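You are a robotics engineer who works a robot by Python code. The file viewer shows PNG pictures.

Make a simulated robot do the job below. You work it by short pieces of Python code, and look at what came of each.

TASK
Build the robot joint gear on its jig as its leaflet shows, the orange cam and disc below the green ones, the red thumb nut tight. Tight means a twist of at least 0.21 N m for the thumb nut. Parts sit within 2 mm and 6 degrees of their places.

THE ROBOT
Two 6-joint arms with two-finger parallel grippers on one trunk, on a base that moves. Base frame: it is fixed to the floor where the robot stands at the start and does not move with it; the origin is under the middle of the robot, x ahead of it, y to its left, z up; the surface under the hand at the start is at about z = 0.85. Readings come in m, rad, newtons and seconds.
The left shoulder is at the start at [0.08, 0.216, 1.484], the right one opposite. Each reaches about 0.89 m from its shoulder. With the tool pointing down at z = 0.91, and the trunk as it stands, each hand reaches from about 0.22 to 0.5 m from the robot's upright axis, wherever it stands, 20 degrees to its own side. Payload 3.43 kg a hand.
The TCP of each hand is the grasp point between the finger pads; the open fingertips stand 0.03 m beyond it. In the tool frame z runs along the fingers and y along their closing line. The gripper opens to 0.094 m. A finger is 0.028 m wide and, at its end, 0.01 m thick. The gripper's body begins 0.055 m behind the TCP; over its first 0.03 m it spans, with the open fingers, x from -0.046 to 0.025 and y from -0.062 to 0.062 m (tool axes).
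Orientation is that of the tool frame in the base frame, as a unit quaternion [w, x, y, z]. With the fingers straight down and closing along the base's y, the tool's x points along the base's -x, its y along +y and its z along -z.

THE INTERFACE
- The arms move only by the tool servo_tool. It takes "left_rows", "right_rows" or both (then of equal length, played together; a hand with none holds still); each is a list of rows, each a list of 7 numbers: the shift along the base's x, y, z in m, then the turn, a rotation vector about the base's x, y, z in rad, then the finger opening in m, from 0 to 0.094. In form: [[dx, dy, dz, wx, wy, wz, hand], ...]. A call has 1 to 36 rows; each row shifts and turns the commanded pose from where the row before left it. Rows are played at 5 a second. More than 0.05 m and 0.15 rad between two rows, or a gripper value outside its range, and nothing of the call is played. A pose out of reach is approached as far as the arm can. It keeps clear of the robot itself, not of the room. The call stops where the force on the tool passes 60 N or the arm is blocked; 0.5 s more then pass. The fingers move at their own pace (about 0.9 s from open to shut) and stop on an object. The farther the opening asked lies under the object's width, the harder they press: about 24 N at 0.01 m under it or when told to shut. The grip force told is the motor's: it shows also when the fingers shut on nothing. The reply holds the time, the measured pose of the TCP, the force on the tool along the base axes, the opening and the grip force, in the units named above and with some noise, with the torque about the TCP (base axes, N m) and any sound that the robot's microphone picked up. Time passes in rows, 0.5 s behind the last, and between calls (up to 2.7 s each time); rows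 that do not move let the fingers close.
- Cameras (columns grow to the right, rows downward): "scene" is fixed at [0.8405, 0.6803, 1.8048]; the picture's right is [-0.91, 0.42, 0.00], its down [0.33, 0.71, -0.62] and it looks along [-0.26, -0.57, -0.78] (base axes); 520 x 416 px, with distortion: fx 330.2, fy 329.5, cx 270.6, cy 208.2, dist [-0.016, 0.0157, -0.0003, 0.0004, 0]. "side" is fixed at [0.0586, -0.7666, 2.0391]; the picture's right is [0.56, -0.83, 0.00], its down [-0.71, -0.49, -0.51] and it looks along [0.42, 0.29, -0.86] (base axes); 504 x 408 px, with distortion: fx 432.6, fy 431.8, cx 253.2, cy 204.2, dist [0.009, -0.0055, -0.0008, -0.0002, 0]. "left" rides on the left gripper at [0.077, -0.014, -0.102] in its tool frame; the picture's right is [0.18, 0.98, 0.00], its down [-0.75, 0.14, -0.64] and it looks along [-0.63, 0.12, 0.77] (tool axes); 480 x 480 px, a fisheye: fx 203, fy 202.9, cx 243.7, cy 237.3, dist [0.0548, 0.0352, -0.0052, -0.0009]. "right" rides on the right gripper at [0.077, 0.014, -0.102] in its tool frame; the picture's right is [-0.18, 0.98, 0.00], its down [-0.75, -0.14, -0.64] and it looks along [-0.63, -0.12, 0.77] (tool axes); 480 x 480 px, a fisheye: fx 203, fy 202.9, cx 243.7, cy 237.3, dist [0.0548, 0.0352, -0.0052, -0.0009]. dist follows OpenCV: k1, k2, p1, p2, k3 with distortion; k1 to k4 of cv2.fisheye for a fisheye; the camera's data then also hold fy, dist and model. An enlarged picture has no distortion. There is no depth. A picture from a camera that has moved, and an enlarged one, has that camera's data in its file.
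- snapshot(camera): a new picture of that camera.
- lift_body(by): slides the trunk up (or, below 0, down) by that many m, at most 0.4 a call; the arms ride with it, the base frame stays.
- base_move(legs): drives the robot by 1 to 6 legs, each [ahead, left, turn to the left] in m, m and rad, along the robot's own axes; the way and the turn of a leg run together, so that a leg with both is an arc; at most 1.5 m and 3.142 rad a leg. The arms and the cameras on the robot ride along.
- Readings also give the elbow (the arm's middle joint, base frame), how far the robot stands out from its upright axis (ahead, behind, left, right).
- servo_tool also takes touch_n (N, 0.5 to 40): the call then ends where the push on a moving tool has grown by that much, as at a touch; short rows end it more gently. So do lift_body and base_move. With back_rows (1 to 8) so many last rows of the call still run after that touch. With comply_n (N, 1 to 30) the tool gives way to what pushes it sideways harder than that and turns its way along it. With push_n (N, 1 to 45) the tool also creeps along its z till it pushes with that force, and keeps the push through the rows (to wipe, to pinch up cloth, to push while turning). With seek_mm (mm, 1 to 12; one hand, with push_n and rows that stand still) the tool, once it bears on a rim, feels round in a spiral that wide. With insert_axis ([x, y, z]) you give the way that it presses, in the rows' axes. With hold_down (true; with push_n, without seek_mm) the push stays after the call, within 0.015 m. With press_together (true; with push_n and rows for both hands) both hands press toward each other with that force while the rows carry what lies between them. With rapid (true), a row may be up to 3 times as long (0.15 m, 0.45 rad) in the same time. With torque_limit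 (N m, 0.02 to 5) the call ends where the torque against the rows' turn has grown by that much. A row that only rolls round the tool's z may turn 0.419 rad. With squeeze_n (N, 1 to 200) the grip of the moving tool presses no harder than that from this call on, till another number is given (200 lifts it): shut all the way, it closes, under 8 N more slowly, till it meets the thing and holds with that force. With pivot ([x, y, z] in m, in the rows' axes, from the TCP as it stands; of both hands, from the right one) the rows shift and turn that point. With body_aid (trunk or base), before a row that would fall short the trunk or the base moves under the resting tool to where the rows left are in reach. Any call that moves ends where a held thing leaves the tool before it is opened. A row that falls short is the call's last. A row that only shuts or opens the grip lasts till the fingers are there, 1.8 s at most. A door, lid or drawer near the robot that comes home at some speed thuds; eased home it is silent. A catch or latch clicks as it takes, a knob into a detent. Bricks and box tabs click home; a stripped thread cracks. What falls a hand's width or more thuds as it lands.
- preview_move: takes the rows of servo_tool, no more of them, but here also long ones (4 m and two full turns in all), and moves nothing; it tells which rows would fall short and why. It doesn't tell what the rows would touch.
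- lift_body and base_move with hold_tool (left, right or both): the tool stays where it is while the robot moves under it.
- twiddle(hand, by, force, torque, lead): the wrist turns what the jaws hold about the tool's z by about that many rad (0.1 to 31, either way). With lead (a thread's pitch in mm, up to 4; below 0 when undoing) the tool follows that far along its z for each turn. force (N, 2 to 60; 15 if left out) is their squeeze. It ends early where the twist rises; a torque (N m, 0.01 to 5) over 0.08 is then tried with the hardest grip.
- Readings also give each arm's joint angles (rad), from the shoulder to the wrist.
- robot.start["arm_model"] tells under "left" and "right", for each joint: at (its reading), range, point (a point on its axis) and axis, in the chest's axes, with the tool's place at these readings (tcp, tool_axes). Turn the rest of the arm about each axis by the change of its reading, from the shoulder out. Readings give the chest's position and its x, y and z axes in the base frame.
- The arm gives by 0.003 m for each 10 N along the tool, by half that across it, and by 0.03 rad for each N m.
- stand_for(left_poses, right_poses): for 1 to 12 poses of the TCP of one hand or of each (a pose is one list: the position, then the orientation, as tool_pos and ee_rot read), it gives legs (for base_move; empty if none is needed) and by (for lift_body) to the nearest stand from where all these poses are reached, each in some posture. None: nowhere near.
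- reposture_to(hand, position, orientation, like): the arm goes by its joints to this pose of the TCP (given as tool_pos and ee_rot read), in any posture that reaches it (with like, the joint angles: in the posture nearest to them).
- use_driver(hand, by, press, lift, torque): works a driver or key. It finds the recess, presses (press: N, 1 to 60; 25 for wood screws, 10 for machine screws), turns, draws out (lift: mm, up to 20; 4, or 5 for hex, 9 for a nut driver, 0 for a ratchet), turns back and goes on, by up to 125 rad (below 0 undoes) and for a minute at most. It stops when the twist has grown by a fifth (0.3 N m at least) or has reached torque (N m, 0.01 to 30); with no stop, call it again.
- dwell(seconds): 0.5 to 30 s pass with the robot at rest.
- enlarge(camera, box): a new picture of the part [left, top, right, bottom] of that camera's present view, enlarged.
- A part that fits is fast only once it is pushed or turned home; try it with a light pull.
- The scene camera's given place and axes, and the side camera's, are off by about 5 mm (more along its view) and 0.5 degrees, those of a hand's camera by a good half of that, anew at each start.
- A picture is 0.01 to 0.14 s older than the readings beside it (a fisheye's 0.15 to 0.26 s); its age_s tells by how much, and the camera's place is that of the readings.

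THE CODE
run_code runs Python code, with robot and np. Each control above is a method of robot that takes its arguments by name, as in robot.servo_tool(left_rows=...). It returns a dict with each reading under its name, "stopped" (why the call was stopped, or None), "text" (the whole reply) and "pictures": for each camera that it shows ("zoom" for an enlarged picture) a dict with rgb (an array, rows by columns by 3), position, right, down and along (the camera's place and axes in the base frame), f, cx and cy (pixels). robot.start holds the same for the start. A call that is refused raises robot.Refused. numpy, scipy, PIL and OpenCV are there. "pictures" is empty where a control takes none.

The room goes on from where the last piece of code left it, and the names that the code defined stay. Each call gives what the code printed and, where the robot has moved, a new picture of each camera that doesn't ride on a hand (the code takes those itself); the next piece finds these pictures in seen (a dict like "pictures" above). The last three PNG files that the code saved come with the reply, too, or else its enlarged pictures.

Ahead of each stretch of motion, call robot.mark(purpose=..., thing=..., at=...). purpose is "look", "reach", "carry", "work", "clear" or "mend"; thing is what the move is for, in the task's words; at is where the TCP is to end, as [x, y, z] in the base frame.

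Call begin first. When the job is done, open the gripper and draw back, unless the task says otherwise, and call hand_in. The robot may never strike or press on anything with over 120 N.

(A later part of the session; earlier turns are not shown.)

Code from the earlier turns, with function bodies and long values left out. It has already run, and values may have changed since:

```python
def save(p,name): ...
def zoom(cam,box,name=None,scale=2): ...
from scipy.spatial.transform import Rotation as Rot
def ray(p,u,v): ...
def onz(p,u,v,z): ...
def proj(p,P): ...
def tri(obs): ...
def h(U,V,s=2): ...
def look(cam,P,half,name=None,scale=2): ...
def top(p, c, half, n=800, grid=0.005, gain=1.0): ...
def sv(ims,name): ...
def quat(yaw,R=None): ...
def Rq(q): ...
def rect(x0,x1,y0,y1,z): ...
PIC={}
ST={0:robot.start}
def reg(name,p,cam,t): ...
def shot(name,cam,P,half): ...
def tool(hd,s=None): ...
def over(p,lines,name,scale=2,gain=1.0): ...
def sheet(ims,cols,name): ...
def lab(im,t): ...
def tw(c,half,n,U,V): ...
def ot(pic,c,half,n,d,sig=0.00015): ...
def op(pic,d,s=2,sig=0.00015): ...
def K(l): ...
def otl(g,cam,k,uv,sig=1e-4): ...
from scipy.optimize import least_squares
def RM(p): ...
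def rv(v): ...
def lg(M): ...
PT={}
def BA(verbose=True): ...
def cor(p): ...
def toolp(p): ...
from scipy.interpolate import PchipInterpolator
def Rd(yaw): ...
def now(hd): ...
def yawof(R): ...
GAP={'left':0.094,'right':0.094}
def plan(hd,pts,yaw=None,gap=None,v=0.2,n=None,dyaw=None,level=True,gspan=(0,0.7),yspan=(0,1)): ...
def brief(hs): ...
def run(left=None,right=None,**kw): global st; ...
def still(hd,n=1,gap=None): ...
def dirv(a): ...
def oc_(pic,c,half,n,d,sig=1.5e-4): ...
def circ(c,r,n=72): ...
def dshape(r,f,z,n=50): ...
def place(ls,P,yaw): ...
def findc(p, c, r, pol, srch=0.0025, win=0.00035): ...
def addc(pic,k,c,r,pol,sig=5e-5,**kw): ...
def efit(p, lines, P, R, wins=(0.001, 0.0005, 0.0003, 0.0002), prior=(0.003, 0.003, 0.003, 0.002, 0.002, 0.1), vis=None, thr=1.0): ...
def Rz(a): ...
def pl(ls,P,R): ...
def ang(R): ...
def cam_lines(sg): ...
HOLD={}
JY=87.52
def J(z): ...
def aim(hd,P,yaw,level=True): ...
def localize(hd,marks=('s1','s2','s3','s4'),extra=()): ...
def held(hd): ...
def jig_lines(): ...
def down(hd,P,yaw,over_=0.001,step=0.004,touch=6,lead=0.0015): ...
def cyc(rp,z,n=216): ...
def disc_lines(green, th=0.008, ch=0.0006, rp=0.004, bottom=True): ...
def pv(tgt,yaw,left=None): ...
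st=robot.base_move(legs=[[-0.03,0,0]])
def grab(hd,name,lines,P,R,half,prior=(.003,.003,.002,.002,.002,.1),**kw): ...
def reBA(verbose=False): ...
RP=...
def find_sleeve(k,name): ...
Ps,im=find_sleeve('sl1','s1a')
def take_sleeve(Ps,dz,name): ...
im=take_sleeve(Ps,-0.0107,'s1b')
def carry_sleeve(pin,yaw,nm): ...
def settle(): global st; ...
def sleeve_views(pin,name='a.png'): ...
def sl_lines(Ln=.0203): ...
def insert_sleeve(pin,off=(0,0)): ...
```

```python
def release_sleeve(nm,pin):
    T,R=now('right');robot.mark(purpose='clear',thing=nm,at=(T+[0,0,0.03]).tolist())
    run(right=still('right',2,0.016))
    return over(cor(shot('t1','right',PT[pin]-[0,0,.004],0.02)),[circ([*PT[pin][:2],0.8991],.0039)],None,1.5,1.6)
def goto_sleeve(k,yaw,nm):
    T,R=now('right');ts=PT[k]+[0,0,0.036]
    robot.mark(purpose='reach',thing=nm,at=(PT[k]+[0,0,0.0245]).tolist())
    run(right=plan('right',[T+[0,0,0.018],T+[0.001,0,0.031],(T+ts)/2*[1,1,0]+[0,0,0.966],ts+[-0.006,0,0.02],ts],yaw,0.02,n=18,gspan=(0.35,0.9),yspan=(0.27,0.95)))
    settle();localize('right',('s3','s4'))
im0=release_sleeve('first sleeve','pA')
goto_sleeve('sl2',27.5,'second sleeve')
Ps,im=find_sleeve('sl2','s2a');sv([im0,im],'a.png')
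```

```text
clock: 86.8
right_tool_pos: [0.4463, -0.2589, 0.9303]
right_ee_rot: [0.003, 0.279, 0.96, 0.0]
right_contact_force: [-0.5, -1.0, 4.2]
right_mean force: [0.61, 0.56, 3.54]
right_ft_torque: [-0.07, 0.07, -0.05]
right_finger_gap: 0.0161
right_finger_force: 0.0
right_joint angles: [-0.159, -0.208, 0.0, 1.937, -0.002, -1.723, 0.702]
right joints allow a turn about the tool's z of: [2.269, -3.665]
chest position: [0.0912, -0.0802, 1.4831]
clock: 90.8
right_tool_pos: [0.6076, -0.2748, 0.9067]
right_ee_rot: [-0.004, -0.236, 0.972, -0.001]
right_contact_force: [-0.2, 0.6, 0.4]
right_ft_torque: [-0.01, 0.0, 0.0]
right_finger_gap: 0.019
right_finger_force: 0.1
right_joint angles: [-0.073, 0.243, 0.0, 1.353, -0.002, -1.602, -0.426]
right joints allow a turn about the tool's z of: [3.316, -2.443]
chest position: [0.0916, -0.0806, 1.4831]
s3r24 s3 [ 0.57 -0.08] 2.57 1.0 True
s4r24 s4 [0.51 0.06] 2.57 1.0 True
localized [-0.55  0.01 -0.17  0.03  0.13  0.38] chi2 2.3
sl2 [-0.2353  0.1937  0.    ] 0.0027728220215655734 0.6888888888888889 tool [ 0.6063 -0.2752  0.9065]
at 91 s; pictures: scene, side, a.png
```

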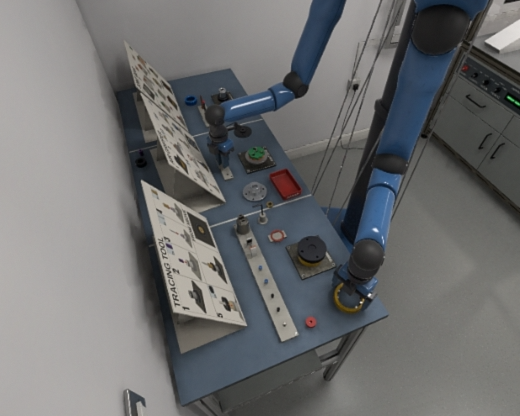

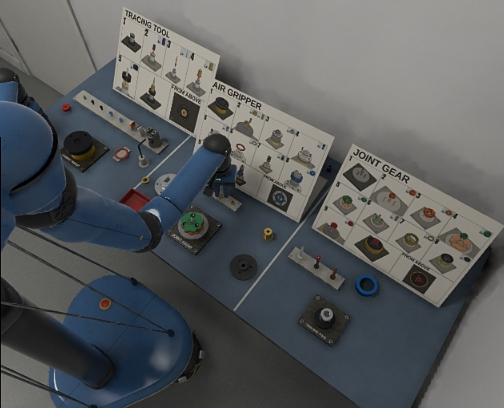

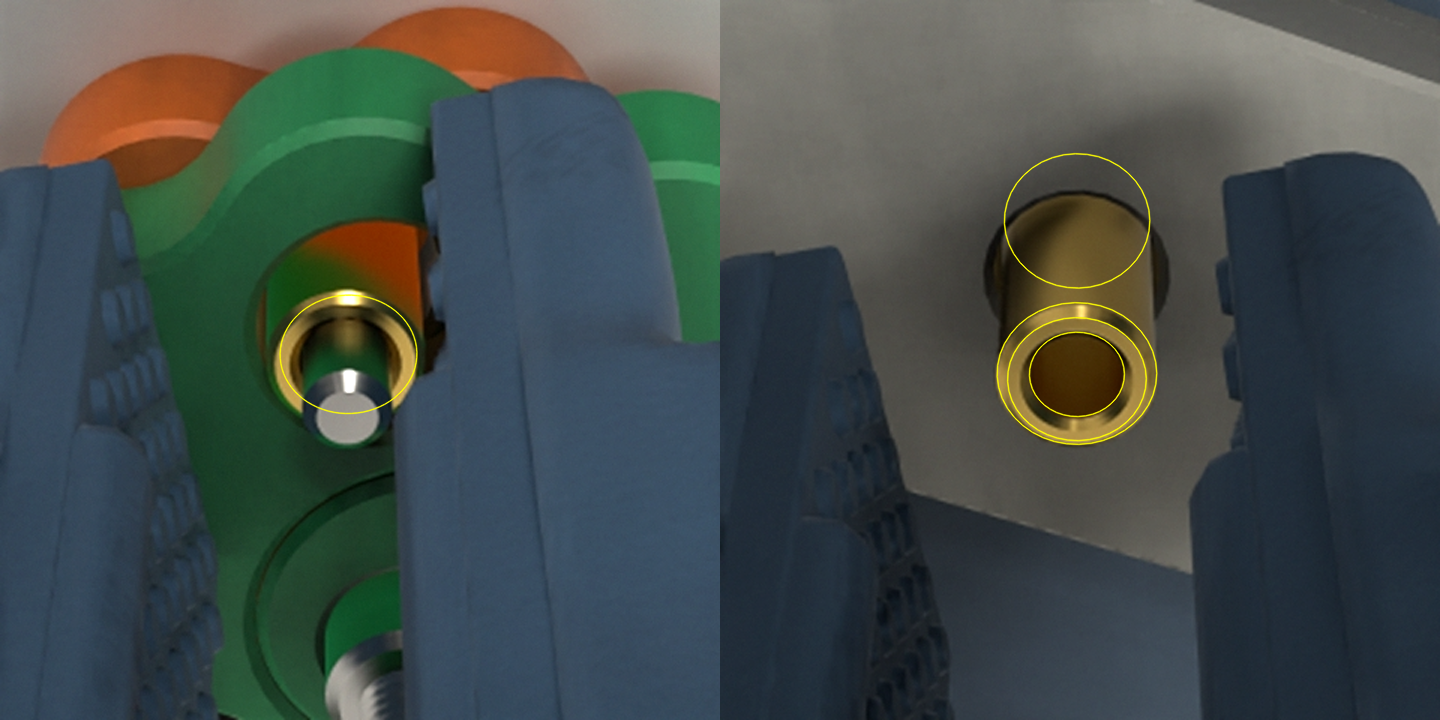

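```python
def plan(hd,pts,yaw=None,gap=None,v=0.2,n=None,dyaw=None,level=True,gspan=(0,0.7),yspan=(0,1)):
    T,R=now(hd);y0=yawof(R)
    P=np.array([T]+[list(p) for p in pts],float);s=np.r_[0,np.cumsum(np.linalg.norm(np.diff(P,axis=0),axis=1)+1e-6)]
    if dyaw is None: dyaw=0 if yaw is None else (yaw-y0+180)%360-180
    u=np.linspace(0,1,n+1);e=u*u*(3-2*u)
    Q=PchipInterpolator(s/s[-1],P)(e)
    tilt=0.5*(Rot.from_matrix(R)*Rd(y0).inv()).as_rotvec() if level else np.zeros(3)
    uy=np.clip((u-yspan[0])/(yspan[1]-yspan[0]),0,1);ey=uy*uy*(3-2*uy)
    Rs=[Rot.from_rotvec(tilt*(1-a))*Rd(y0+dyaw*b) for a,b in zip(e,ey)]
    g1=GAP[hd] if gap is None else gap
    g=GAP[hd]+(g1-GAP[hd])*np.clip((u-gspan[0])/(gspan[1]-gspan[0]),0,1)
    return [[*map(float,Q[i+1]-Q[i]),*map(float,(Rs[i+1]*Rs[i].inv()).as_rotvec()),float(np.clip(g[i+1],0,0.094))] for i in range(n)]
def carry_sleeve(pin,yaw,nm):
    t,dy=aim('right',PT[pin]+[0,0,0.025],yaw);T,_=now('right')
    robot.mark(purpose='carry',thing=nm,at=(t-[0,0,0.023]).tolist())
    run(right=plan('right',[T+[0,0,0.016],T+[-0.002,0,0.035],(T+t)/2*[1,1,0]+[0,0,0.975],t+[0.004,0,0.018],t],dyaw=dy,n=13,yspan=(0.25,0.9)))
    settle();localize('right');sleeve_views(pin)
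def insert_sleeve(pin,off=(0,0)):
    P,R=held('right');tgt=PT[pin]+0.012*R[:,2]*[1,1,0]+[off[0],off[1],0];tgt[2]=0.931-HOLD['right'][0][2]
    down('right',tgt,None,over_=0.0,step=0.003,touch=6,lead=0.0);print('z short mm',(now('right')[0][2]-0.931)*1e3)
im=take_sleeve(Ps,0.897-now('right')[0][2],'s2b');sv(im,'b.png')
if 0.006<st['right_finger_gap']<0.0095: carry_sleeve('pC',27.5,'second sleeve')
```

```text
clock: 92.8
right_tool_pos: [0.6058, -0.2762, 0.8971]
right_ee_rot: [-0.003, -0.24, 0.971, -0.001]
right_contact_force: [-0.5, 1.2, -0.5]
right_mean force: [-0.08, 0.44, 0.68]
right_ft_torque: [0.0, 0.0, -0.01]
right_finger_gap: 0.0081
right_finger_force: 24.4
right_joint angles: [-0.072, 0.246, 0.0, 1.321, -0.002, -1.574, -0.436]
right joints allow a turn about the tool's z of: [3.316, -2.443]
chest position: [0.0914, -0.0805, 1.4831]
s3r25 s3 [0.03 0.12] 2.56 1.0 True
s4r25 s4 [-0.11 -0.16] 2.56 1.0 True
localized [ 0.07 -0.1   0.31 -0.07  0.21  0.71] chi2 1.4
sleeve [ 0.6061 -0.2765  0.8722] 0.002619676563100088 0.4 in tool [-0.3275 -0.5677 25.18  ]
clock: 95.9
right_tool_pos: [0.4834, -0.2597, 0.9558]
right_ee_rot: [-0.001, -0.235, 0.972, -0.001]
right_contact_force: [0.0, 0.7, 1.0]
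right_ft_torque: [-0.03, -0.03, -0.02]
right_finger_gap: 0.0081
right_finger_force: 24.0
right_joint angles: [-0.141, -0.096, 0.0, 1.911, -0.002, -1.819, -0.356]
right joints allow a turn about the tool's z of: [3.316, -2.618]
chest position: [0.0913, -0.0805, 1.4831]
s1r26 s1 [ 0.37 -0.36] 2.58 1.0 True
s2r26 s2 [ 0.36 -0.14] 2.57 1.0 True
s3r26 s3 [ 0.69 -0.34] 2.55 1.0 True
s4r26 s4 [0.04 2.92] 2.55 0.4 False
localized [-0.33  0.2  -0.43 -0.64  0.19  0.32] chi2 2.6
sleeve top-pin [-1.0483 -0.2663 25.307 ] bottom [-0.9904 -0.2696  4.3071]
at 96 s; pictures: scene, side, b.png, a.png
```

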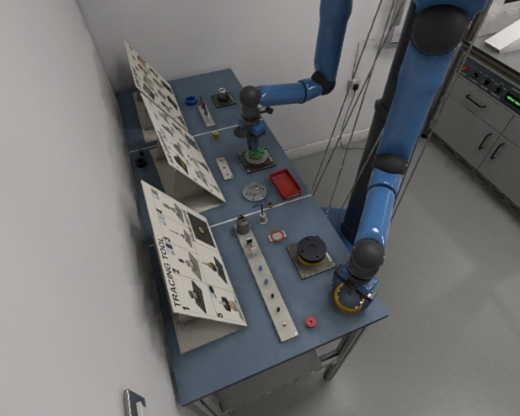

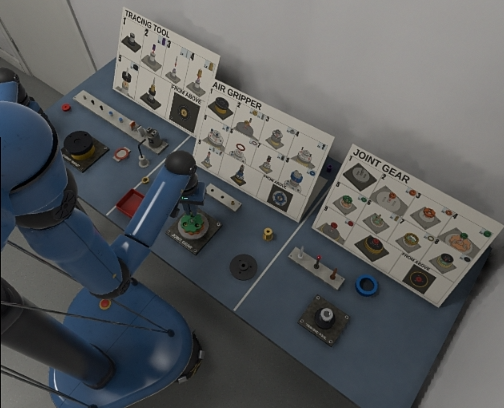

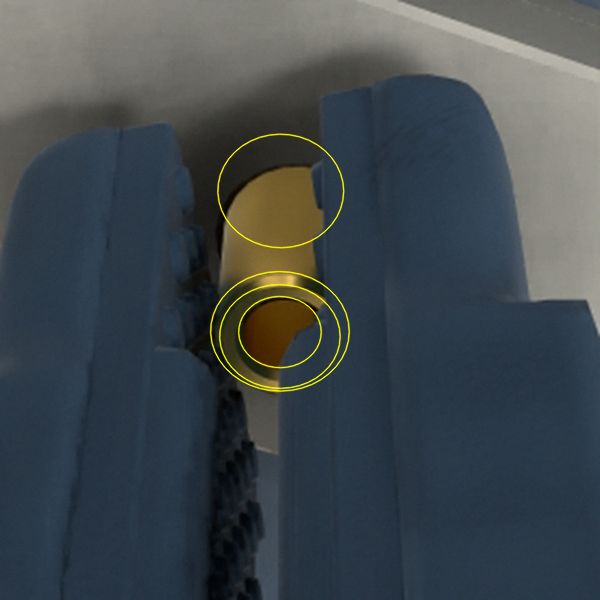

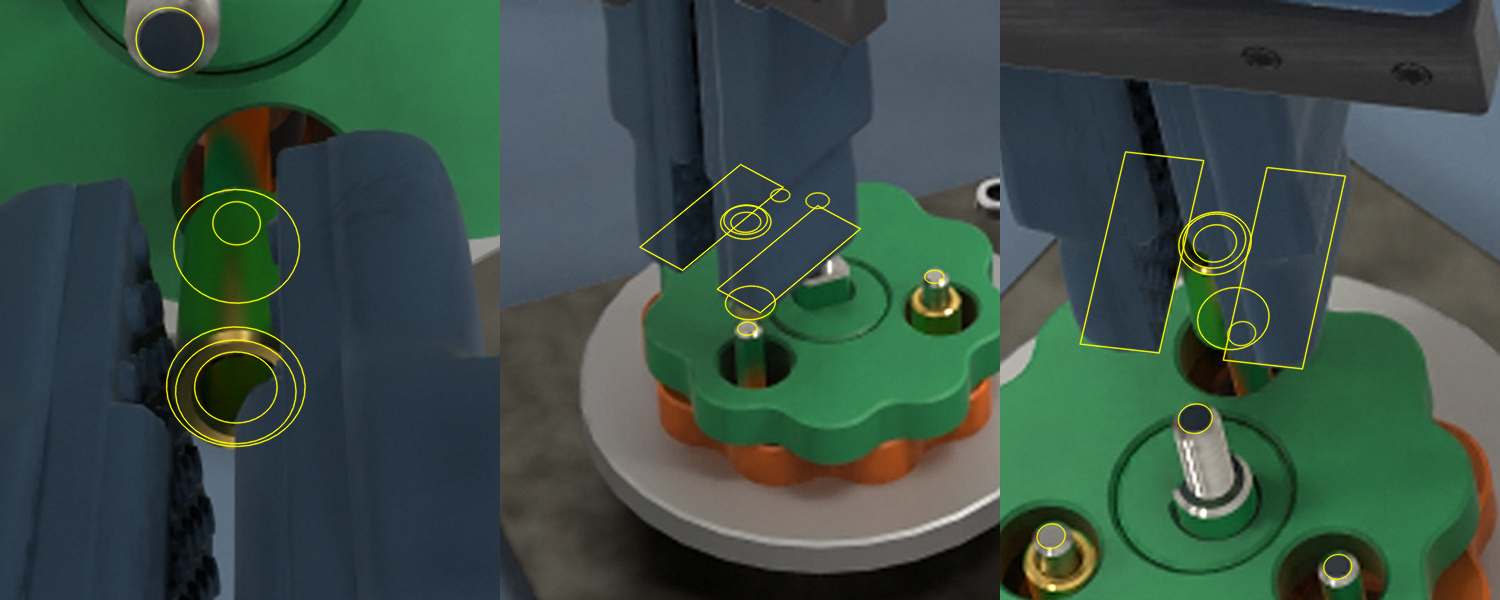

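```python
HOLD['right'][0][:2]=[-0.00042,-0.00038]
insert_sleeve('pC')
over(cor(shot('t1','right',PT['pC'],0.022)),[],'a.png',1.2,1.6);
```

```text
correct [  1.02   0.06 -23.52] 0
clock: 98.5
right_tool_pos: [0.4851, -0.2602, 0.9321]
right_ee_rot: [-0.001, -0.235, 0.972, -0.001]
right_contact_force: [0.1, 0.5, -0.7]
right_ft_torque: [0.04, 0.0, 0.0]
right_finger_gap: 0.0081
right_finger_force: 23.9
right_joint angles: [-0.141, -0.098, 0.0, 1.84, -0.002, -1.745, -0.358]
right joints allow a turn about the tool's z of: [3.316, -2.618]
chest position: [0.0912, -0.0805, 1.4831]
z short mm 0.5480541111533288
at 99 s; pictures: scene, side, a.png
```

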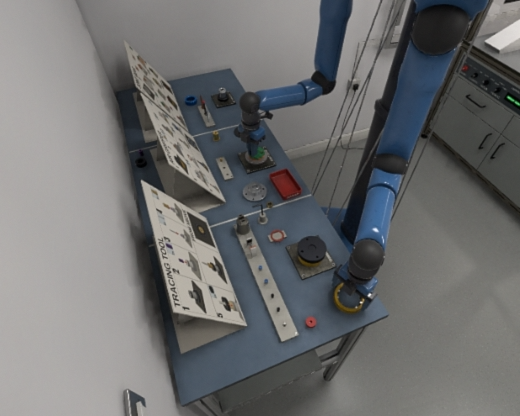

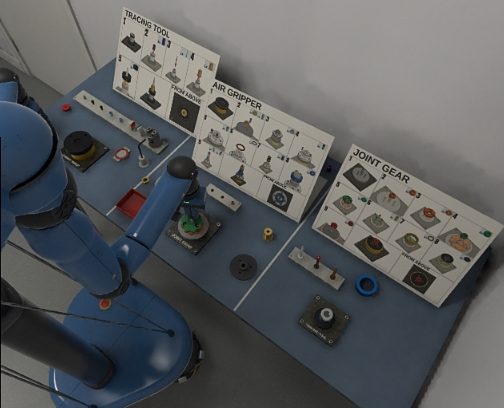

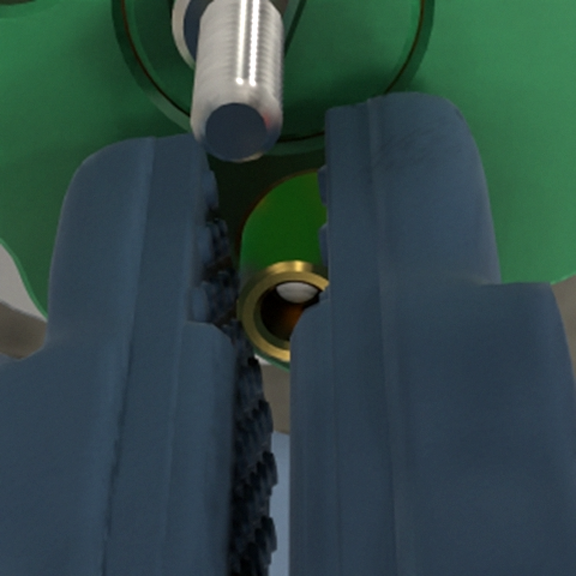

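```python
im0=release_sleeve('second sleeve','pC')
goto_sleeve('sl3',87.5,'third sleeve')
Ps,im=find_sleeve('sl3','s3a');sv([im0,im],'b.png')
if np.linalg.norm(Ps-PT['sl3'])<0.0015:
    im=take_sleeve(Ps,0.897-now('right')[0][2],'s3b');HOLD['right'][0][1]=-0.00035
    if 0.006<st['right_finger_gap']<0.0095: carry_sleeve('pB',87.5,'third sleeve')
```

```text
clock: 99.7
right_tool_pos: [0.4853, -0.2601, 0.9319]
right_ee_rot: [-0.002, -0.235, 0.972, -0.001]
right_contact_force: [-0.1, -0.4, -0.1]
right_mean force: [-0.1, 0.02, -0.05]
right_ft_torque: [0.03, -0.02, -0.01]
right_finger_gap: 0.0159
right_finger_force: 0.1
right_joint angles: [-0.141, -0.096, 0.0, 1.838, -0.002, -1.745, -0.358]
right joints allow a turn about the tool's z of: [3.316, -2.618]
chest position: [0.0913, -0.0805, 1.4831]
clock: 103.7
right_tool_pos: [0.6032, -0.3184, 0.9078]
right_ee_rot: [-0.002, -0.691, 0.723, 0.001]
right_contact_force: [0.6, -0.1, -0.9]
right_ft_torque: [0.0, -0.01, 0.02]
right_finger_gap: 0.0193
right_finger_force: 0.1
right_joint angles: [0.024, 0.23, 0.0, 1.374, 0.0, -1.609, -1.573]
right joints allow a turn about the tool's z of: [4.538, -1.396]
chest position: [0.0915, -0.0805, 1.4831]
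s3r27 s3 [-0.22  0.27] 2.55 1.0 True
s4r27 s4 [-0.19  0.18] 2.51 0.5 False
localized [ 0.14 -0.17 -0.14  0.17  0.06 -0.14] chi2 0.5
sl3 [ 0.0097 -0.1151  0.    ] 0.002767736581855116 0.7 tool [ 0.6033 -0.3182  0.9075]
clock: 106.1
right_tool_pos: [0.6052, -0.3163, 0.8985]
right_ee_rot: [-0.003, -0.69, 0.723, 0.002]
right_contact_force: [1.2, -0.3, -1.1]
right_mean force: [-0.66, 0.0, 0.67]
right_ft_torque: [0.0, 0.05, -0.04]
right_finger_gap: 0.0077
right_finger_force: 23.8
right_joint angles: [0.023, 0.239, 0.0, 1.332, 0.0, -1.576, -1.571]
right joints allow a turn about the tool's z of: [4.538, -1.396]
chest position: [0.0912, -0.0805, 1.4832]
s3r28 s3 [-0.1   0.69] 2.57 1.0 True
s4r28 s4 [-1.87  2.36] 2.57 0.34 False
localized [-0.04 -0.51 -0.24  0.18  0.15 -0.4 ] chi2 2.2
sleeve [ 0.605  -0.3187  0.8722] 0.002561199282700312 0.43333333333333335 in tool [ 0.9105 -0.412  25.98  ]
clock: 109.0
right_tool_pos: [0.4645, -0.2897, 0.9563]
right_ee_rot: [-0.001, -0.694, 0.72, 0.0]
right_contact_force: [-0.2, -0.6, -0.5]
right_ft_torque: [-0.02, -0.01, -0.01]
right_finger_gap: 0.0077
right_finger_force: 23.5
right_joint angles: [-0.051, -0.154, 0.0, 1.965, 0.0, -1.813, -1.506]
right joints allow a turn about the tool's z of: [4.363, -1.396]
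chest position: [0.0913, -0.0805, 1.4831]
s1r29 s1 [-0.44  0.01] 2.57 1.0 True
s2r29 s2 [-0.47  0.35] 2.57 1.0 True
s3r29 s3 [0.08 0.09] 2.57 1.0 True
s4r29 s4 [ 2.99 -3.33] 2.58 0.3 False
localized [ 0.28  0.06 -0.71 -0.09 -0.55  0.83] chi2 5.5
sleeve top-pin [ 0.1407  0.2008 24.4414] bottom [0.2223 0.1905 3.4415]
at 110 s; pictures: scene, side, b.png, a.png
```

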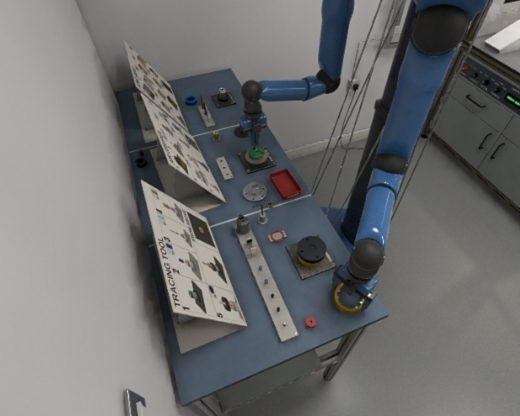

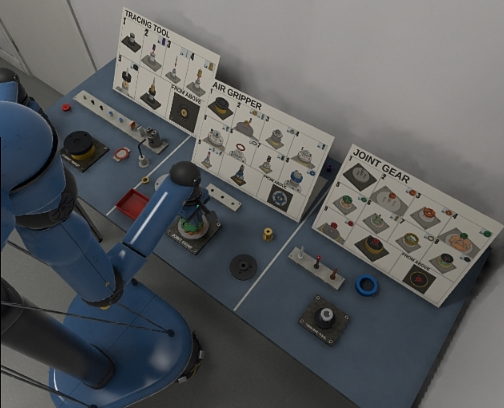

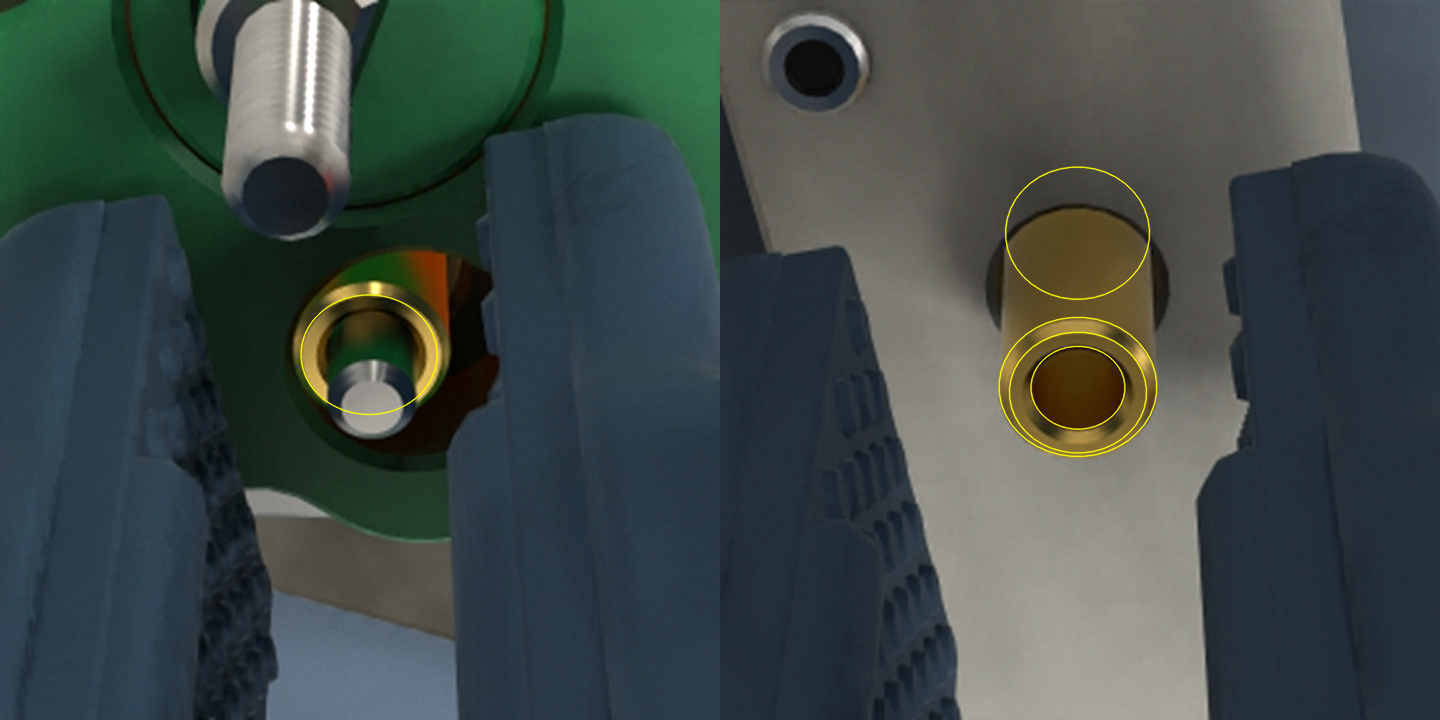

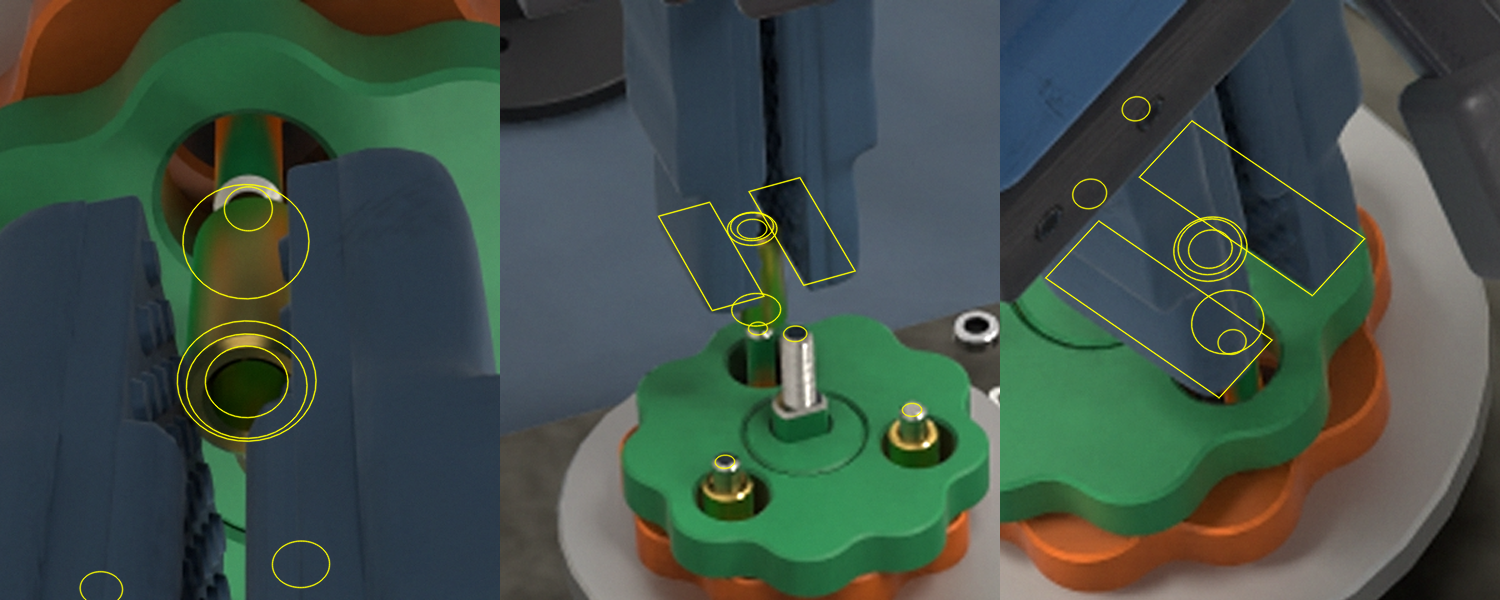

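```python
P,R=held('right');T,Rt=now('right')
def sl_sil(P,R,p):
    d=np.cross(R[:,2],P-p['position']);d/=np.linalg.norm(d)
    return [np.array([P+s*.0045*d-.0006*R[:,2],P+s*.0045*d-.0197*R[:,2]]) for s in(1,-1)]
c=P-[0,0,0.010]
shot('t1','right',c,0.011);shot('t2','scene',c-[0,0,.004],0.012)
def trial(top_,bot):
    Pt=T+Rt@(np.array(top_)*1e-3);Pb=T+Rt@(np.array([bot[0],bot[1],top_[2]+20.3])*1e-3)
    z=(Pt-Pb)/np.linalg.norm(Pt-Pb);R=rv(np.cross([0,0,1],z));print('bottom-pin',(Pb-PT['pB'])*1e3,'top-pin',(Pt-PT['pB'])*1e3,np.degrees(z[:2]))
    a=over(cor('t1'),pl(sl_lines()[1:],Pt,R)+sl_sil(Pt,R,cor('t1')),None,2.5,2.2)[200:1000,300:900]
    b=over(cor('t2'),pl(sl_lines()[1:],Pt,R)+sl_sil(Pt,R,cor('t2'))+jig_lines()[:4],None,5,1.8)[640:1440,1000:1600]
    sv([a,b],'a.png');return Pt,R
Pt,Rs=trial([-0.1,-0.4,25.9],[-0.2,0.3])
```

```text
bottom-pin [-0.508   1.3124  4.2214] top-pin [ 0.23    1.2087 24.52  ] [ 2.0816 -0.2926]
at 110 s; pictures: a.png
```

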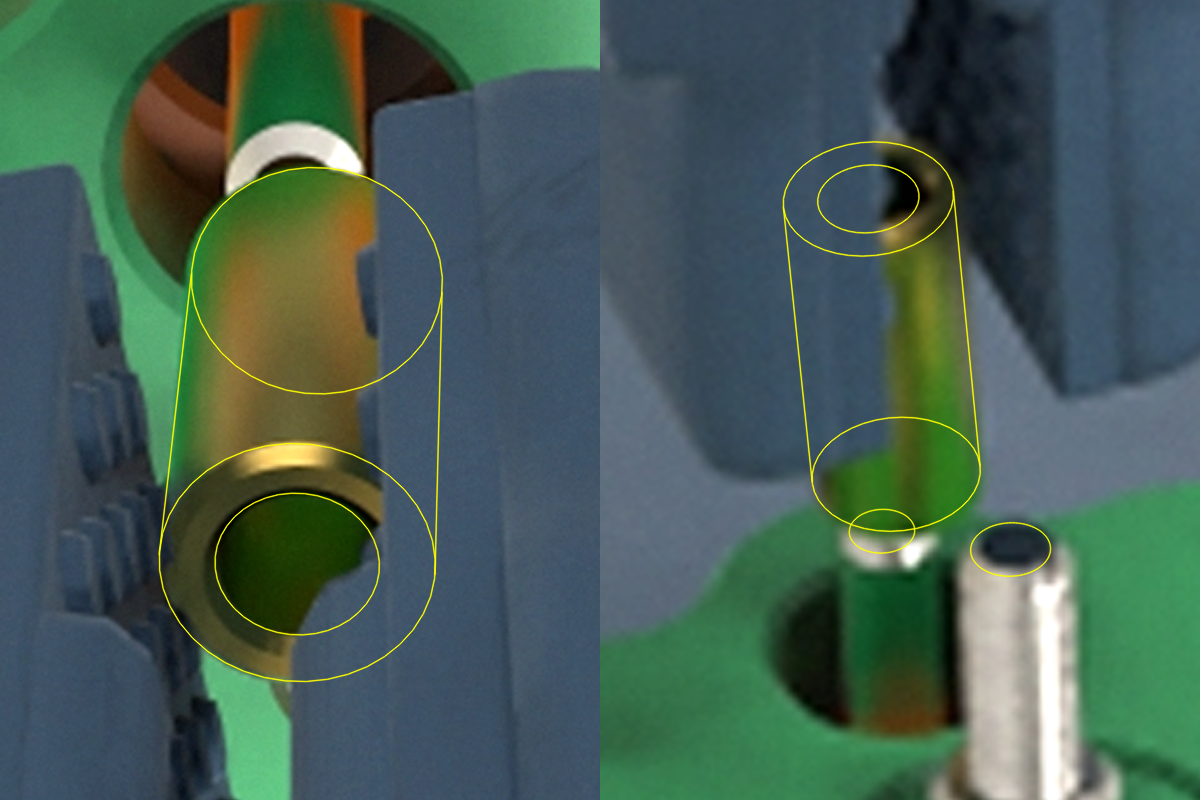

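```python
T,Rt=now('right');w=np.cross(Rs[:,2],[0,0,1]);Pb=Pt-0.0203*Rs[:,2]
d=PT['pB']-(T+rv(w)@(Pb-T));print(d,w)
dz=T[2]-0.931-0.0005
run(right=[[float(d[0]),float(d[1]),-0.0005,*map(float,w),0.0]]+[[0,0,float(-dz/8),0,0,0,0.0]]*8,touch_n=6)
over(cor(shot('t1','right',PT['pB'],0.022)),[],'a.png',1.2,1.6);
cov=np.array([0.457,-0.461,0.853])
sheet([top(cor(n),cov,0.05,700,0.01,2.5) for n in('cvR','cvD')],2,'b.png')
```

```text
[-0.0012 -0.0011 -0.0042] [-0.0051 -0.0363  0.    ]
clock: 111.7
right_tool_pos: [0.4637, -0.2897, 0.9312]
right_ee_rot: [0.014, -0.694, 0.72, -0.016]
right_contact_force: [1.2, -0.1, 0.8]
right_ft_torque: [0.02, -0.06, 0.03]
right_finger_gap: 0.0077
right_finger_force: 23.9
right_joint angles: [-0.049, -0.19, 0.0, 1.925, -0.005, -1.691, -1.508]
right joints allow a turn about the tool's z of: [4.363, -1.396]
chest position: [0.0917, -0.0799, 1.4832]
at 112 s; pictures: scene, side, a.png, b.png
```

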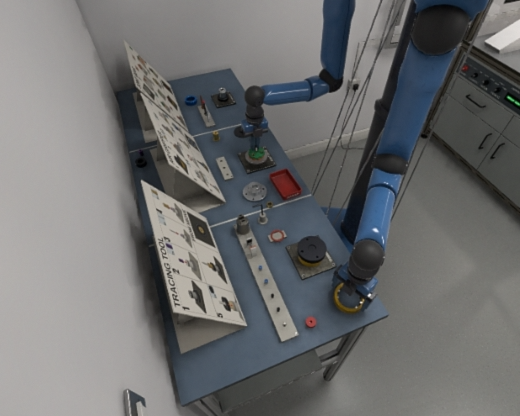

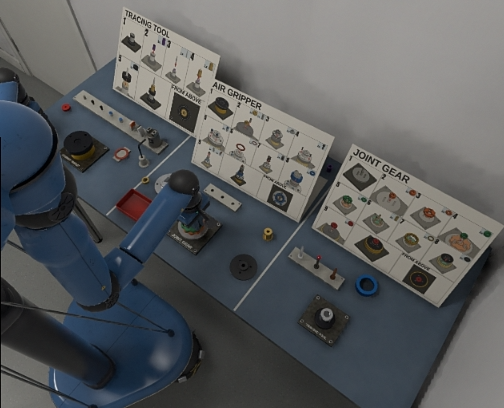

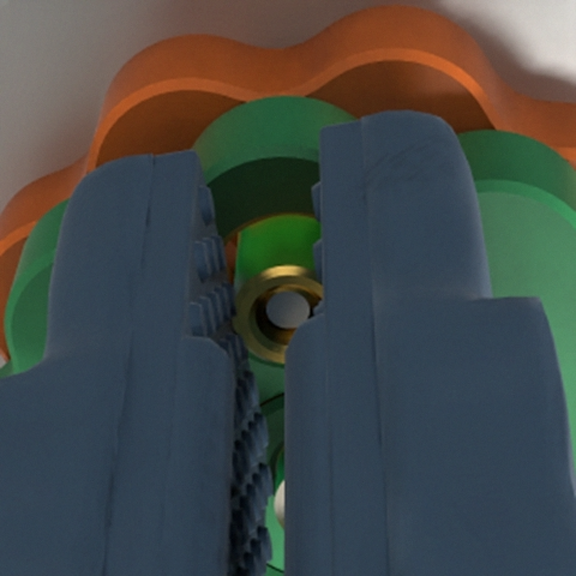

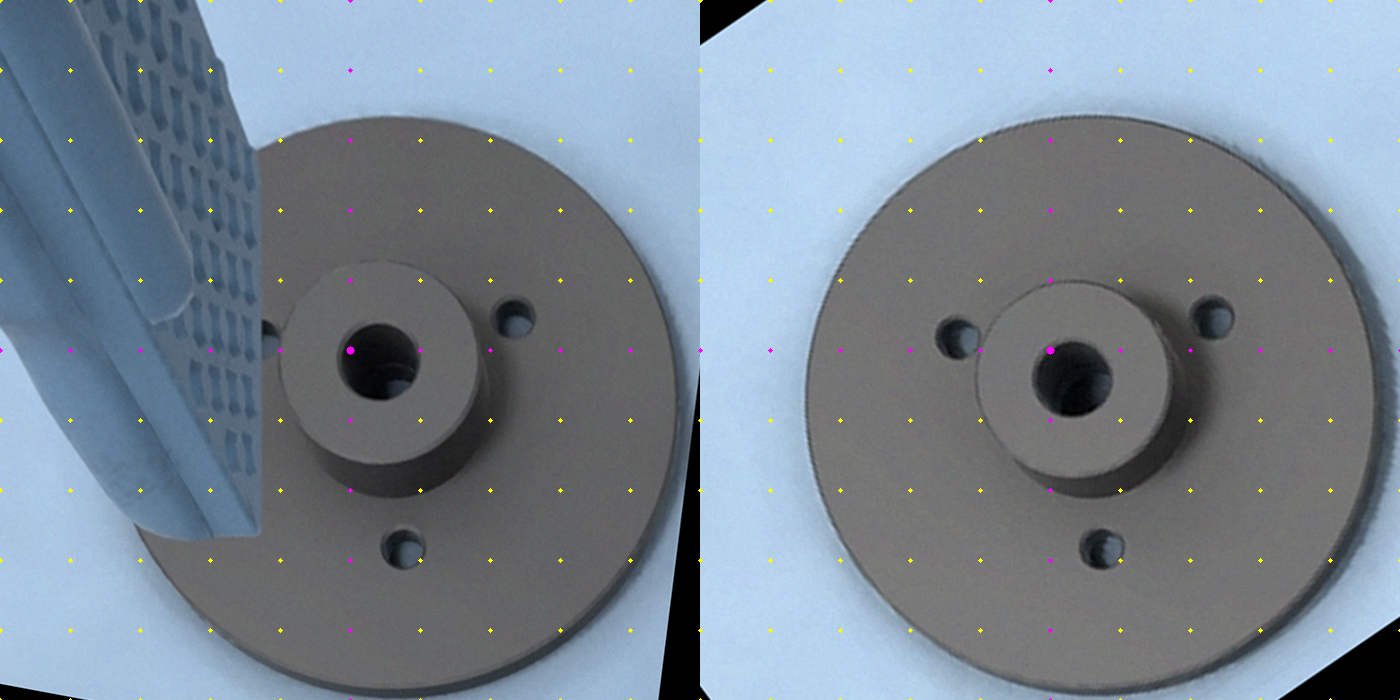

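```python
im0=release_sleeve('third sleeve','pB');sv(im0,'b.png')
def ring_lines(Ro=.046,Ri=.0372,ch=.0008,H=.019,up=0.0,allp=True):
    ls=[circ([0,0,up],Ro-ch,120),circ([0,0,up-ch],Ro,120),circ([0,0,up],Ri+ch,120),circ([0,0,up-ch],Ri,120)]
    ls+=[circ(.036*dirv(36*i),.0026,24) for i in range(10)]
    return ls+[circ([0,0,up-H+ch],Ro,120)]
shot('rL5','left',RP,0.052);p=cor('rL5')
sv(top(p,RP,0.052,1040,0.01,1.4),'a.png');print(now('left'),RP)
```

```text
clock: 112.7
right_tool_pos: [0.4623, -0.292, 0.9304]
right_ee_rot: [0.013, -0.694, 0.72, -0.012]
right_contact_force: [0.3, 0.1, -0.6]
right_mean force: [0.77, 0.74, 0.67]
right_ft_torque: [0.01, -0.02, 0.02]
right_finger_gap: 0.0158
right_finger_force: 0.1
right_joint angles: [-0.044, -0.187, 0.0, 1.92, 0.0, -1.698, -1.513]
right joints allow a turn about the tool's z of: [4.363, -1.396]
chest position: [0.0913, -0.0806, 1.4831]
(array([0.4533, 0.4035, 0.9069]), array([[-0.9377, -0.3474,  0.0031],
       [-0.3474,  0.9377,  0.0008],
       [-0.0032, -0.0003, -1.    ]])) [0.4515 0.4038 0.8673]
at 113 s; pictures: scene, side, b.png, a.png
```

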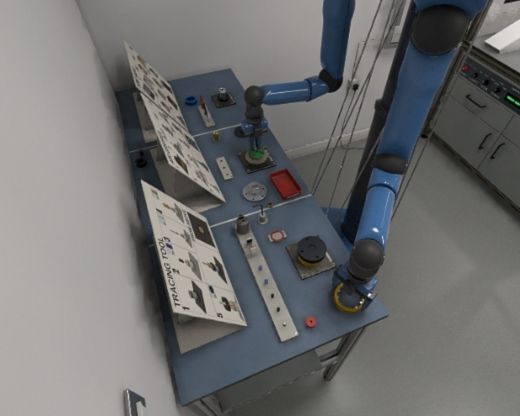

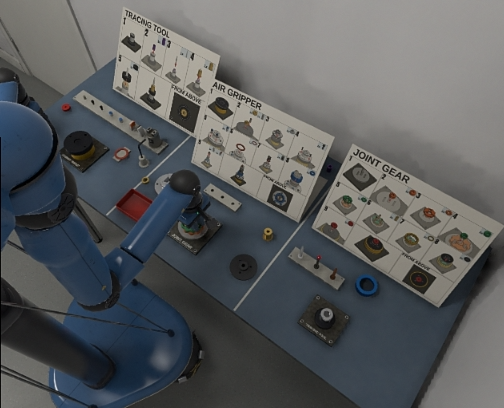

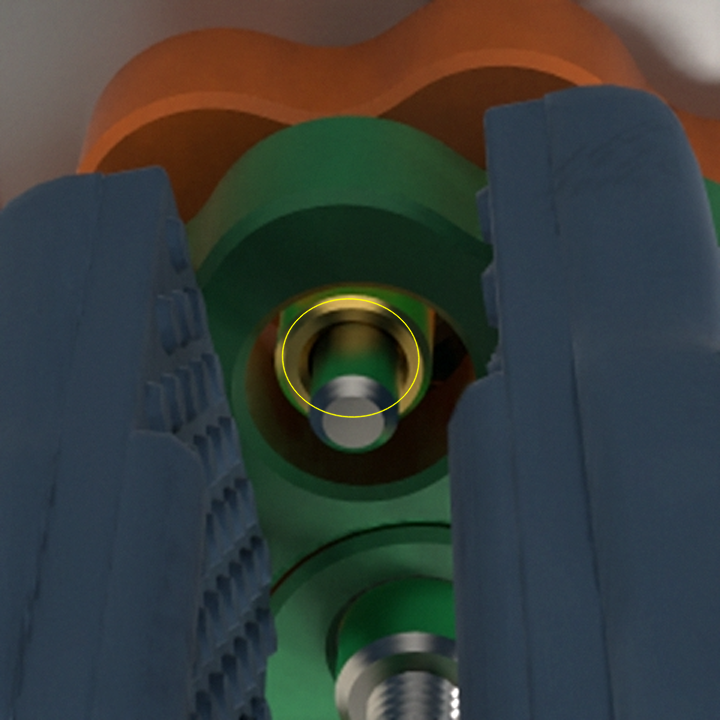

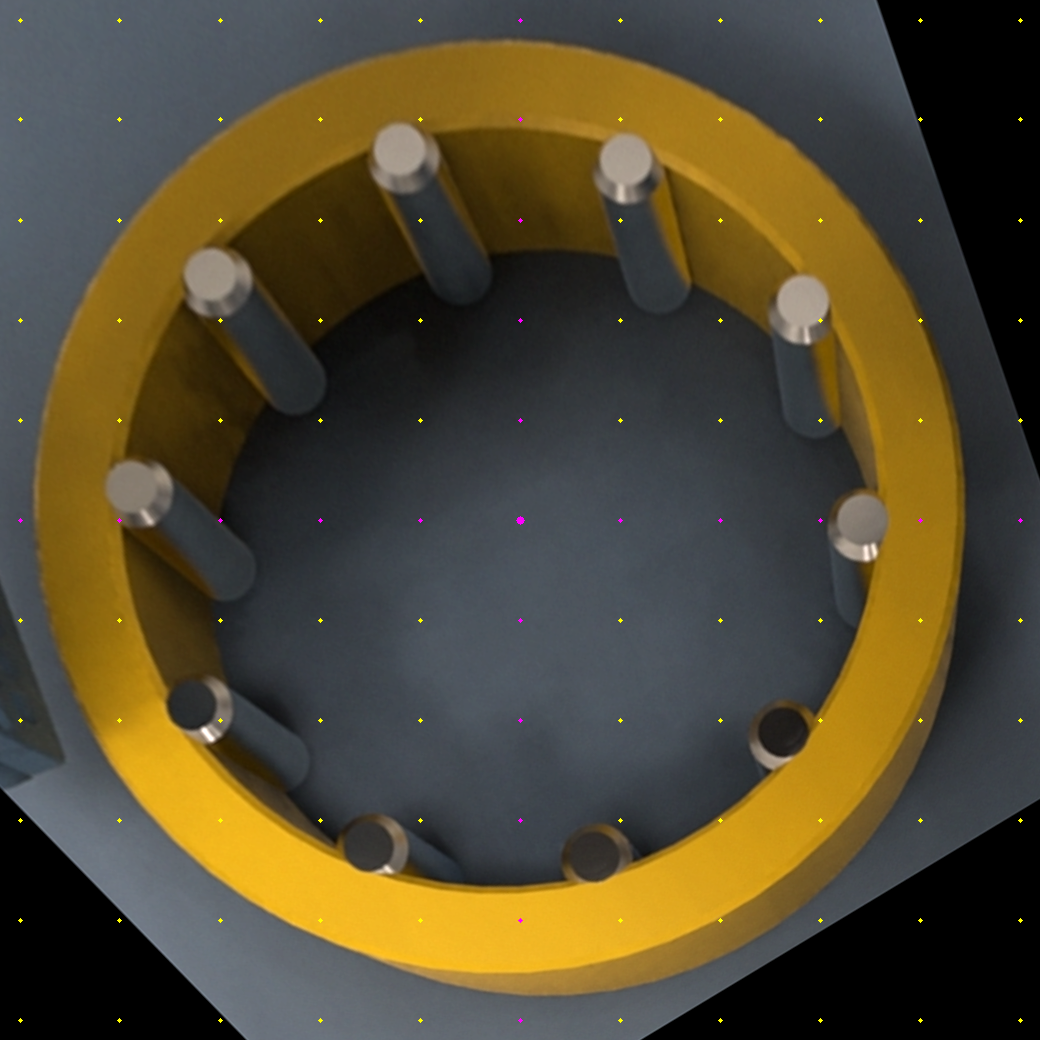

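```python
def ring_pose(name,c,half,n,uvs,a0,fixR=None):
    p=cor(name);W=[(i,tw(c,half,n,*u)) for i,u in enumerate(uvs) if u];T,Rt=toolp(name)
    def f(x):
        R=rv([x[3],x[4],0])@Rz(x[5]);r=[x[3:5]/0.005]
        for i,w in W:
            Q=x[:3]+R@(0.036*dirv(-36*i));o=p['position'];r.append(((o+(Q-o)*(w[2]-o[2])/(Q[2]-o[2]))-w)[:2]/1e-4)
        return np.concatenate(r)
    s=least_squares(f,np.r_[c,0,0,a0],x_scale=[1e-3]*5+[.1]);x=s.x;R=rv([x[3],x[4],0])@Rz(x[5])
    print('ring',x,'chi2',2*s.cost,'in tool',Rt.T@(x[:3]-T)*1e3);return x[:3],R
P,R=ring_pose('rL5',RP,.052,1040,[(400,150),(626,161),(803,301),(862,519),(784,731),(594,856),(369,846),(192,705),(132,488),(211,275)],15.4)
T,Rt=now('left');d=P-(T+Rt@[0,0,0.03]);print(d)
robot.mark(purpose='reach',thing='yellow pin ring',at=[float(P[0]),float(P[1]),0.886])
dz=d[2]-0.012
run(left=[[float(d[0]),float(d[1]),-0.002,0,0,0,0.094]]+[[0,0,float((dz+0.002)/5),0,0,0,0.094]]*5,touch_n=4)
shot('rL6','left',P,0.06);over(cor('rL6'),[],'a.png',1.5,1.5);
```

```text
ring [ 0.4521  0.4054  0.8696 -0.0016  0.0001 15.4449] chi2 3.6899193772319174 in tool [ 0.6513  2.1486 37.3003]
[-0.0013  0.0018 -0.0073]
clock: 114.3
left_tool_pos: [0.4531, 0.4052, 0.8857]
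left_ee_rot: [0.002, -0.177, 0.984, 0.0]
left_contact_force: [0.3, -0.2, -0.2]
left_ft_torque: [0.01, 0.0, -0.01]
left_finger_gap: 0.0937
left_finger_force: 0.0
left_joint angles: [0.799, 0.089, 0.0, 1.485, 0.0, -1.574, -0.421]
left joints allow a turn about the tool's z of: [2.443, -3.316]
chest position: [0.0914, -0.0805, 1.4831]
at 114 s; pictures: scene, side, a.png
```

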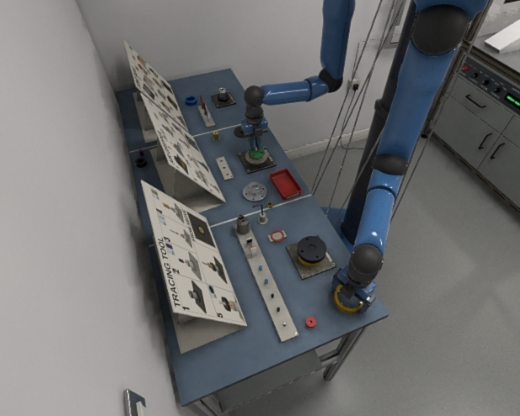

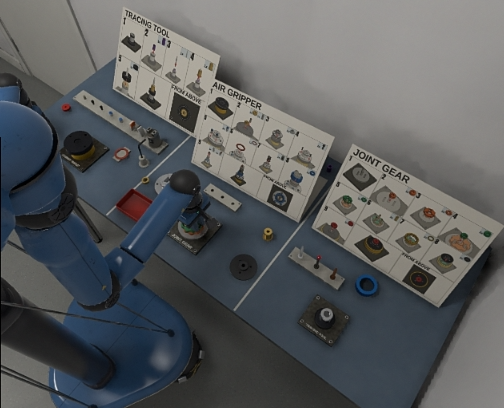

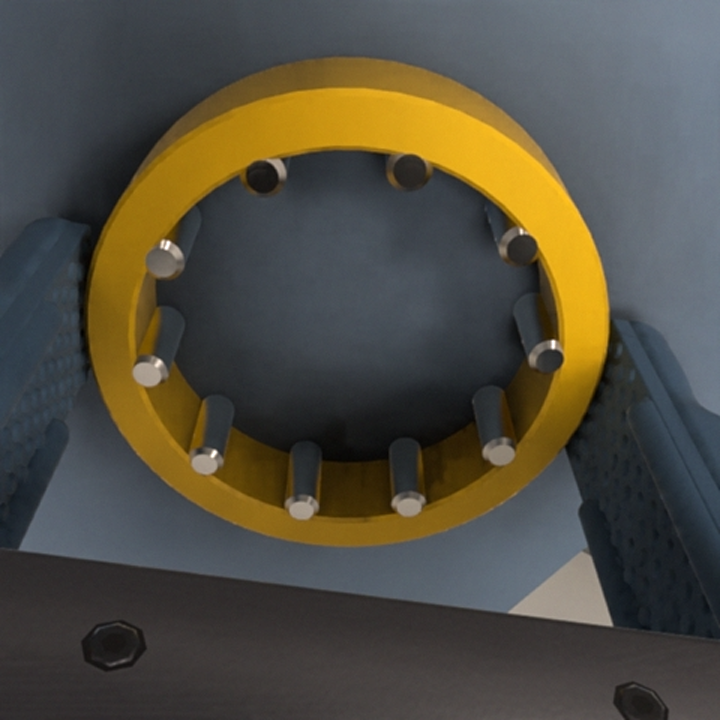

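```python
run(left=still('left',2,0.06))
RL_=[circ(.036*dirv(36*i),.0025,24) for i in range(10)]
P,R=grab('left','rL7',RL_,P+[0.0005,0,-0.001],R,0.045,wins=(.0015,.001,.0005,.0003,.0002))
im0=over(cor('rL7'),pl(RL_,P,R),'b.png',1.5,1.5)
if 0.087<st['left_finger_gap']<0.093:
    t,dy=aim('left',J(0.9235),JY-108);print(dy)
    TL,_=now('left');T,Rt=now('right');cov=np.array([0.4496,-0.4668,0.853]);tc=cov+[0,0,0.036]
    lr=plan('left',[TL+[0,-0.002,0.04],[0.452,0.36,0.972],[0.455,0.1,0.988],[0.464,-0.22,0.982],t+[0,0.002,0.022],t],dyaw=dy,n=24,yspan=(0.15,0.85))
    rr=plan('right',[T+[0,0,0.018],T+[0,-0.002,0.031],[0.455,-0.39,0.955],tc+[0,0.006,0.022],tc],34.5,0.042,n=16,gspan=(0.35,0.8),yspan=(0.27,0.95),level=False)
    tilt=(Rot.from_matrix(Rt)*Rd(yawof(Rt)).inv()).as_rotvec()
    for i in(2,3):rr[i][3]-=float(tilt[0]/2);rr[i][4]-=float(tilt[1]/2)
    rr=rr+still('right',8,0.042)
    tx=robot.preview_move(left_rows=lr,right_rows=rr)['text'];print(tx)
    if tx.startswith('every'):
        robot.mark(purpose='carry',thing='yellow pin ring',at=(t-[0,0,0.025]).tolist())
        run(lr,rr);settle();localize('left')
        P,R=grab('left','rL8',RL_,*held('left'),0.045,prior=(.003,.003,.002,.006,.006,.1));print('ring-axis',(P-J(0.898))*1e3,ang(R),R[:,2])
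        shot('rS8','scene',J(0.905),0.052);RA=RL_+[circ([0,0,0],.0455),circ([0,0,-.0187],.0455)]
        sheet([over(cor('rS8'),pl(RA,P,R)+jig_lines()[:4],None,1.73,1.5)[:720,90:810],over(cor('rL8'),pl(RA,P,R)+jig_lines()[:4],None,1.5,1.5)],2,'a.png')
```

```text
clock: 115.3
left_tool_pos: [0.4532, 0.4052, 0.8854]
left_ee_rot: [0.002, -0.177, 0.984, 0.0]
left_contact_force: [-0.8, -0.7, -0.3]
left_mean force: [0.06, -0.06, 0.14]
left_ft_torque: [-0.04, 0.0, -0.02]
left_finger_gap: 0.091
left_finger_force: 24.6
left_joint angles: [0.799, 0.091, 0.0, 1.484, 0.0, -1.573, -0.421]
left joints allow a turn about the tool's z of: [2.443, -3.316]
chest position: [0.0914, -0.0805, 1.4831]
fit: shift mm [-0.52  0.05  0.75] turn deg [ 0.05 -0.1  -0.07] n 239 / 240 med err mm 0.024
in tool [ 0.4286  0.099  16.4688] -175.03476796926327 [-0.001   0.0014 -1.    ]
-35.85508328484312
every row is in reach
clock: 120.7
left_tool_pos: [0.4666, -0.2689, 0.939]
left_ee_rot: [0.0, 0.135, 0.991, 0.001]
left_contact_force: [-0.6, 1.0, -1.0]
left_ft_torque: [-0.01, -0.03, -0.03]
left_finger_gap: 0.091
left_finger_force: 23.6
left_joint angles: [-0.927, 0.41, 0.0, 1.211, -0.002, -1.625, 0.677]
right_tool_pos: [0.4491, -0.4666, 0.8884]
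right_ee_rot: [0.002, -0.295, 0.955, -0.003]
right_contact_force: [0.2, 0.1, -0.2]
right_ft_torque: [-0.02, -0.04, -0.03]
right_finger_gap: 0.0419
right_finger_force: 0.1
right_joint angles: [0.513, -0.075, 0.0, 1.681, -0.003, -1.602, -1.138]
left joints allow a turn about the tool's z of: [3.665, -2.269]
right joints allow a turn about the tool's z of: [4.014, -1.745]
chest position: [0.0915, -0.0809, 1.4831]
s1l30 s1 [0.16 0.25] 2.56 1.0 True
s2l30 s2 [0.24 0.01] 2.56 1.0 True
s3l30 s3 [3.1  0.49] 2.66 0.42 False
s4l30 s4 [ 1.27 -2.88] 2.43 0.28 False
localized [-0.21 -0.08  0.32  0.21  0.26 -0.52] chi2 1.4
fit: shift mm [ 0.16 -0.05 -0.18] turn deg [-0.04 -0.04 -0.03] n 240 / 240 med err mm 0.025
in tool [ 0.2562  0.0945 16.6484] -175.00970355216754 [-0.0001  0.0018 -1.    ]
ring-axis [-0.0028  0.5781 24.9642] -20.41981824838481 [ 0.0009 -0.0018  1.    ]
at 121 s; pictures: scene, side, b.png, a.png
```

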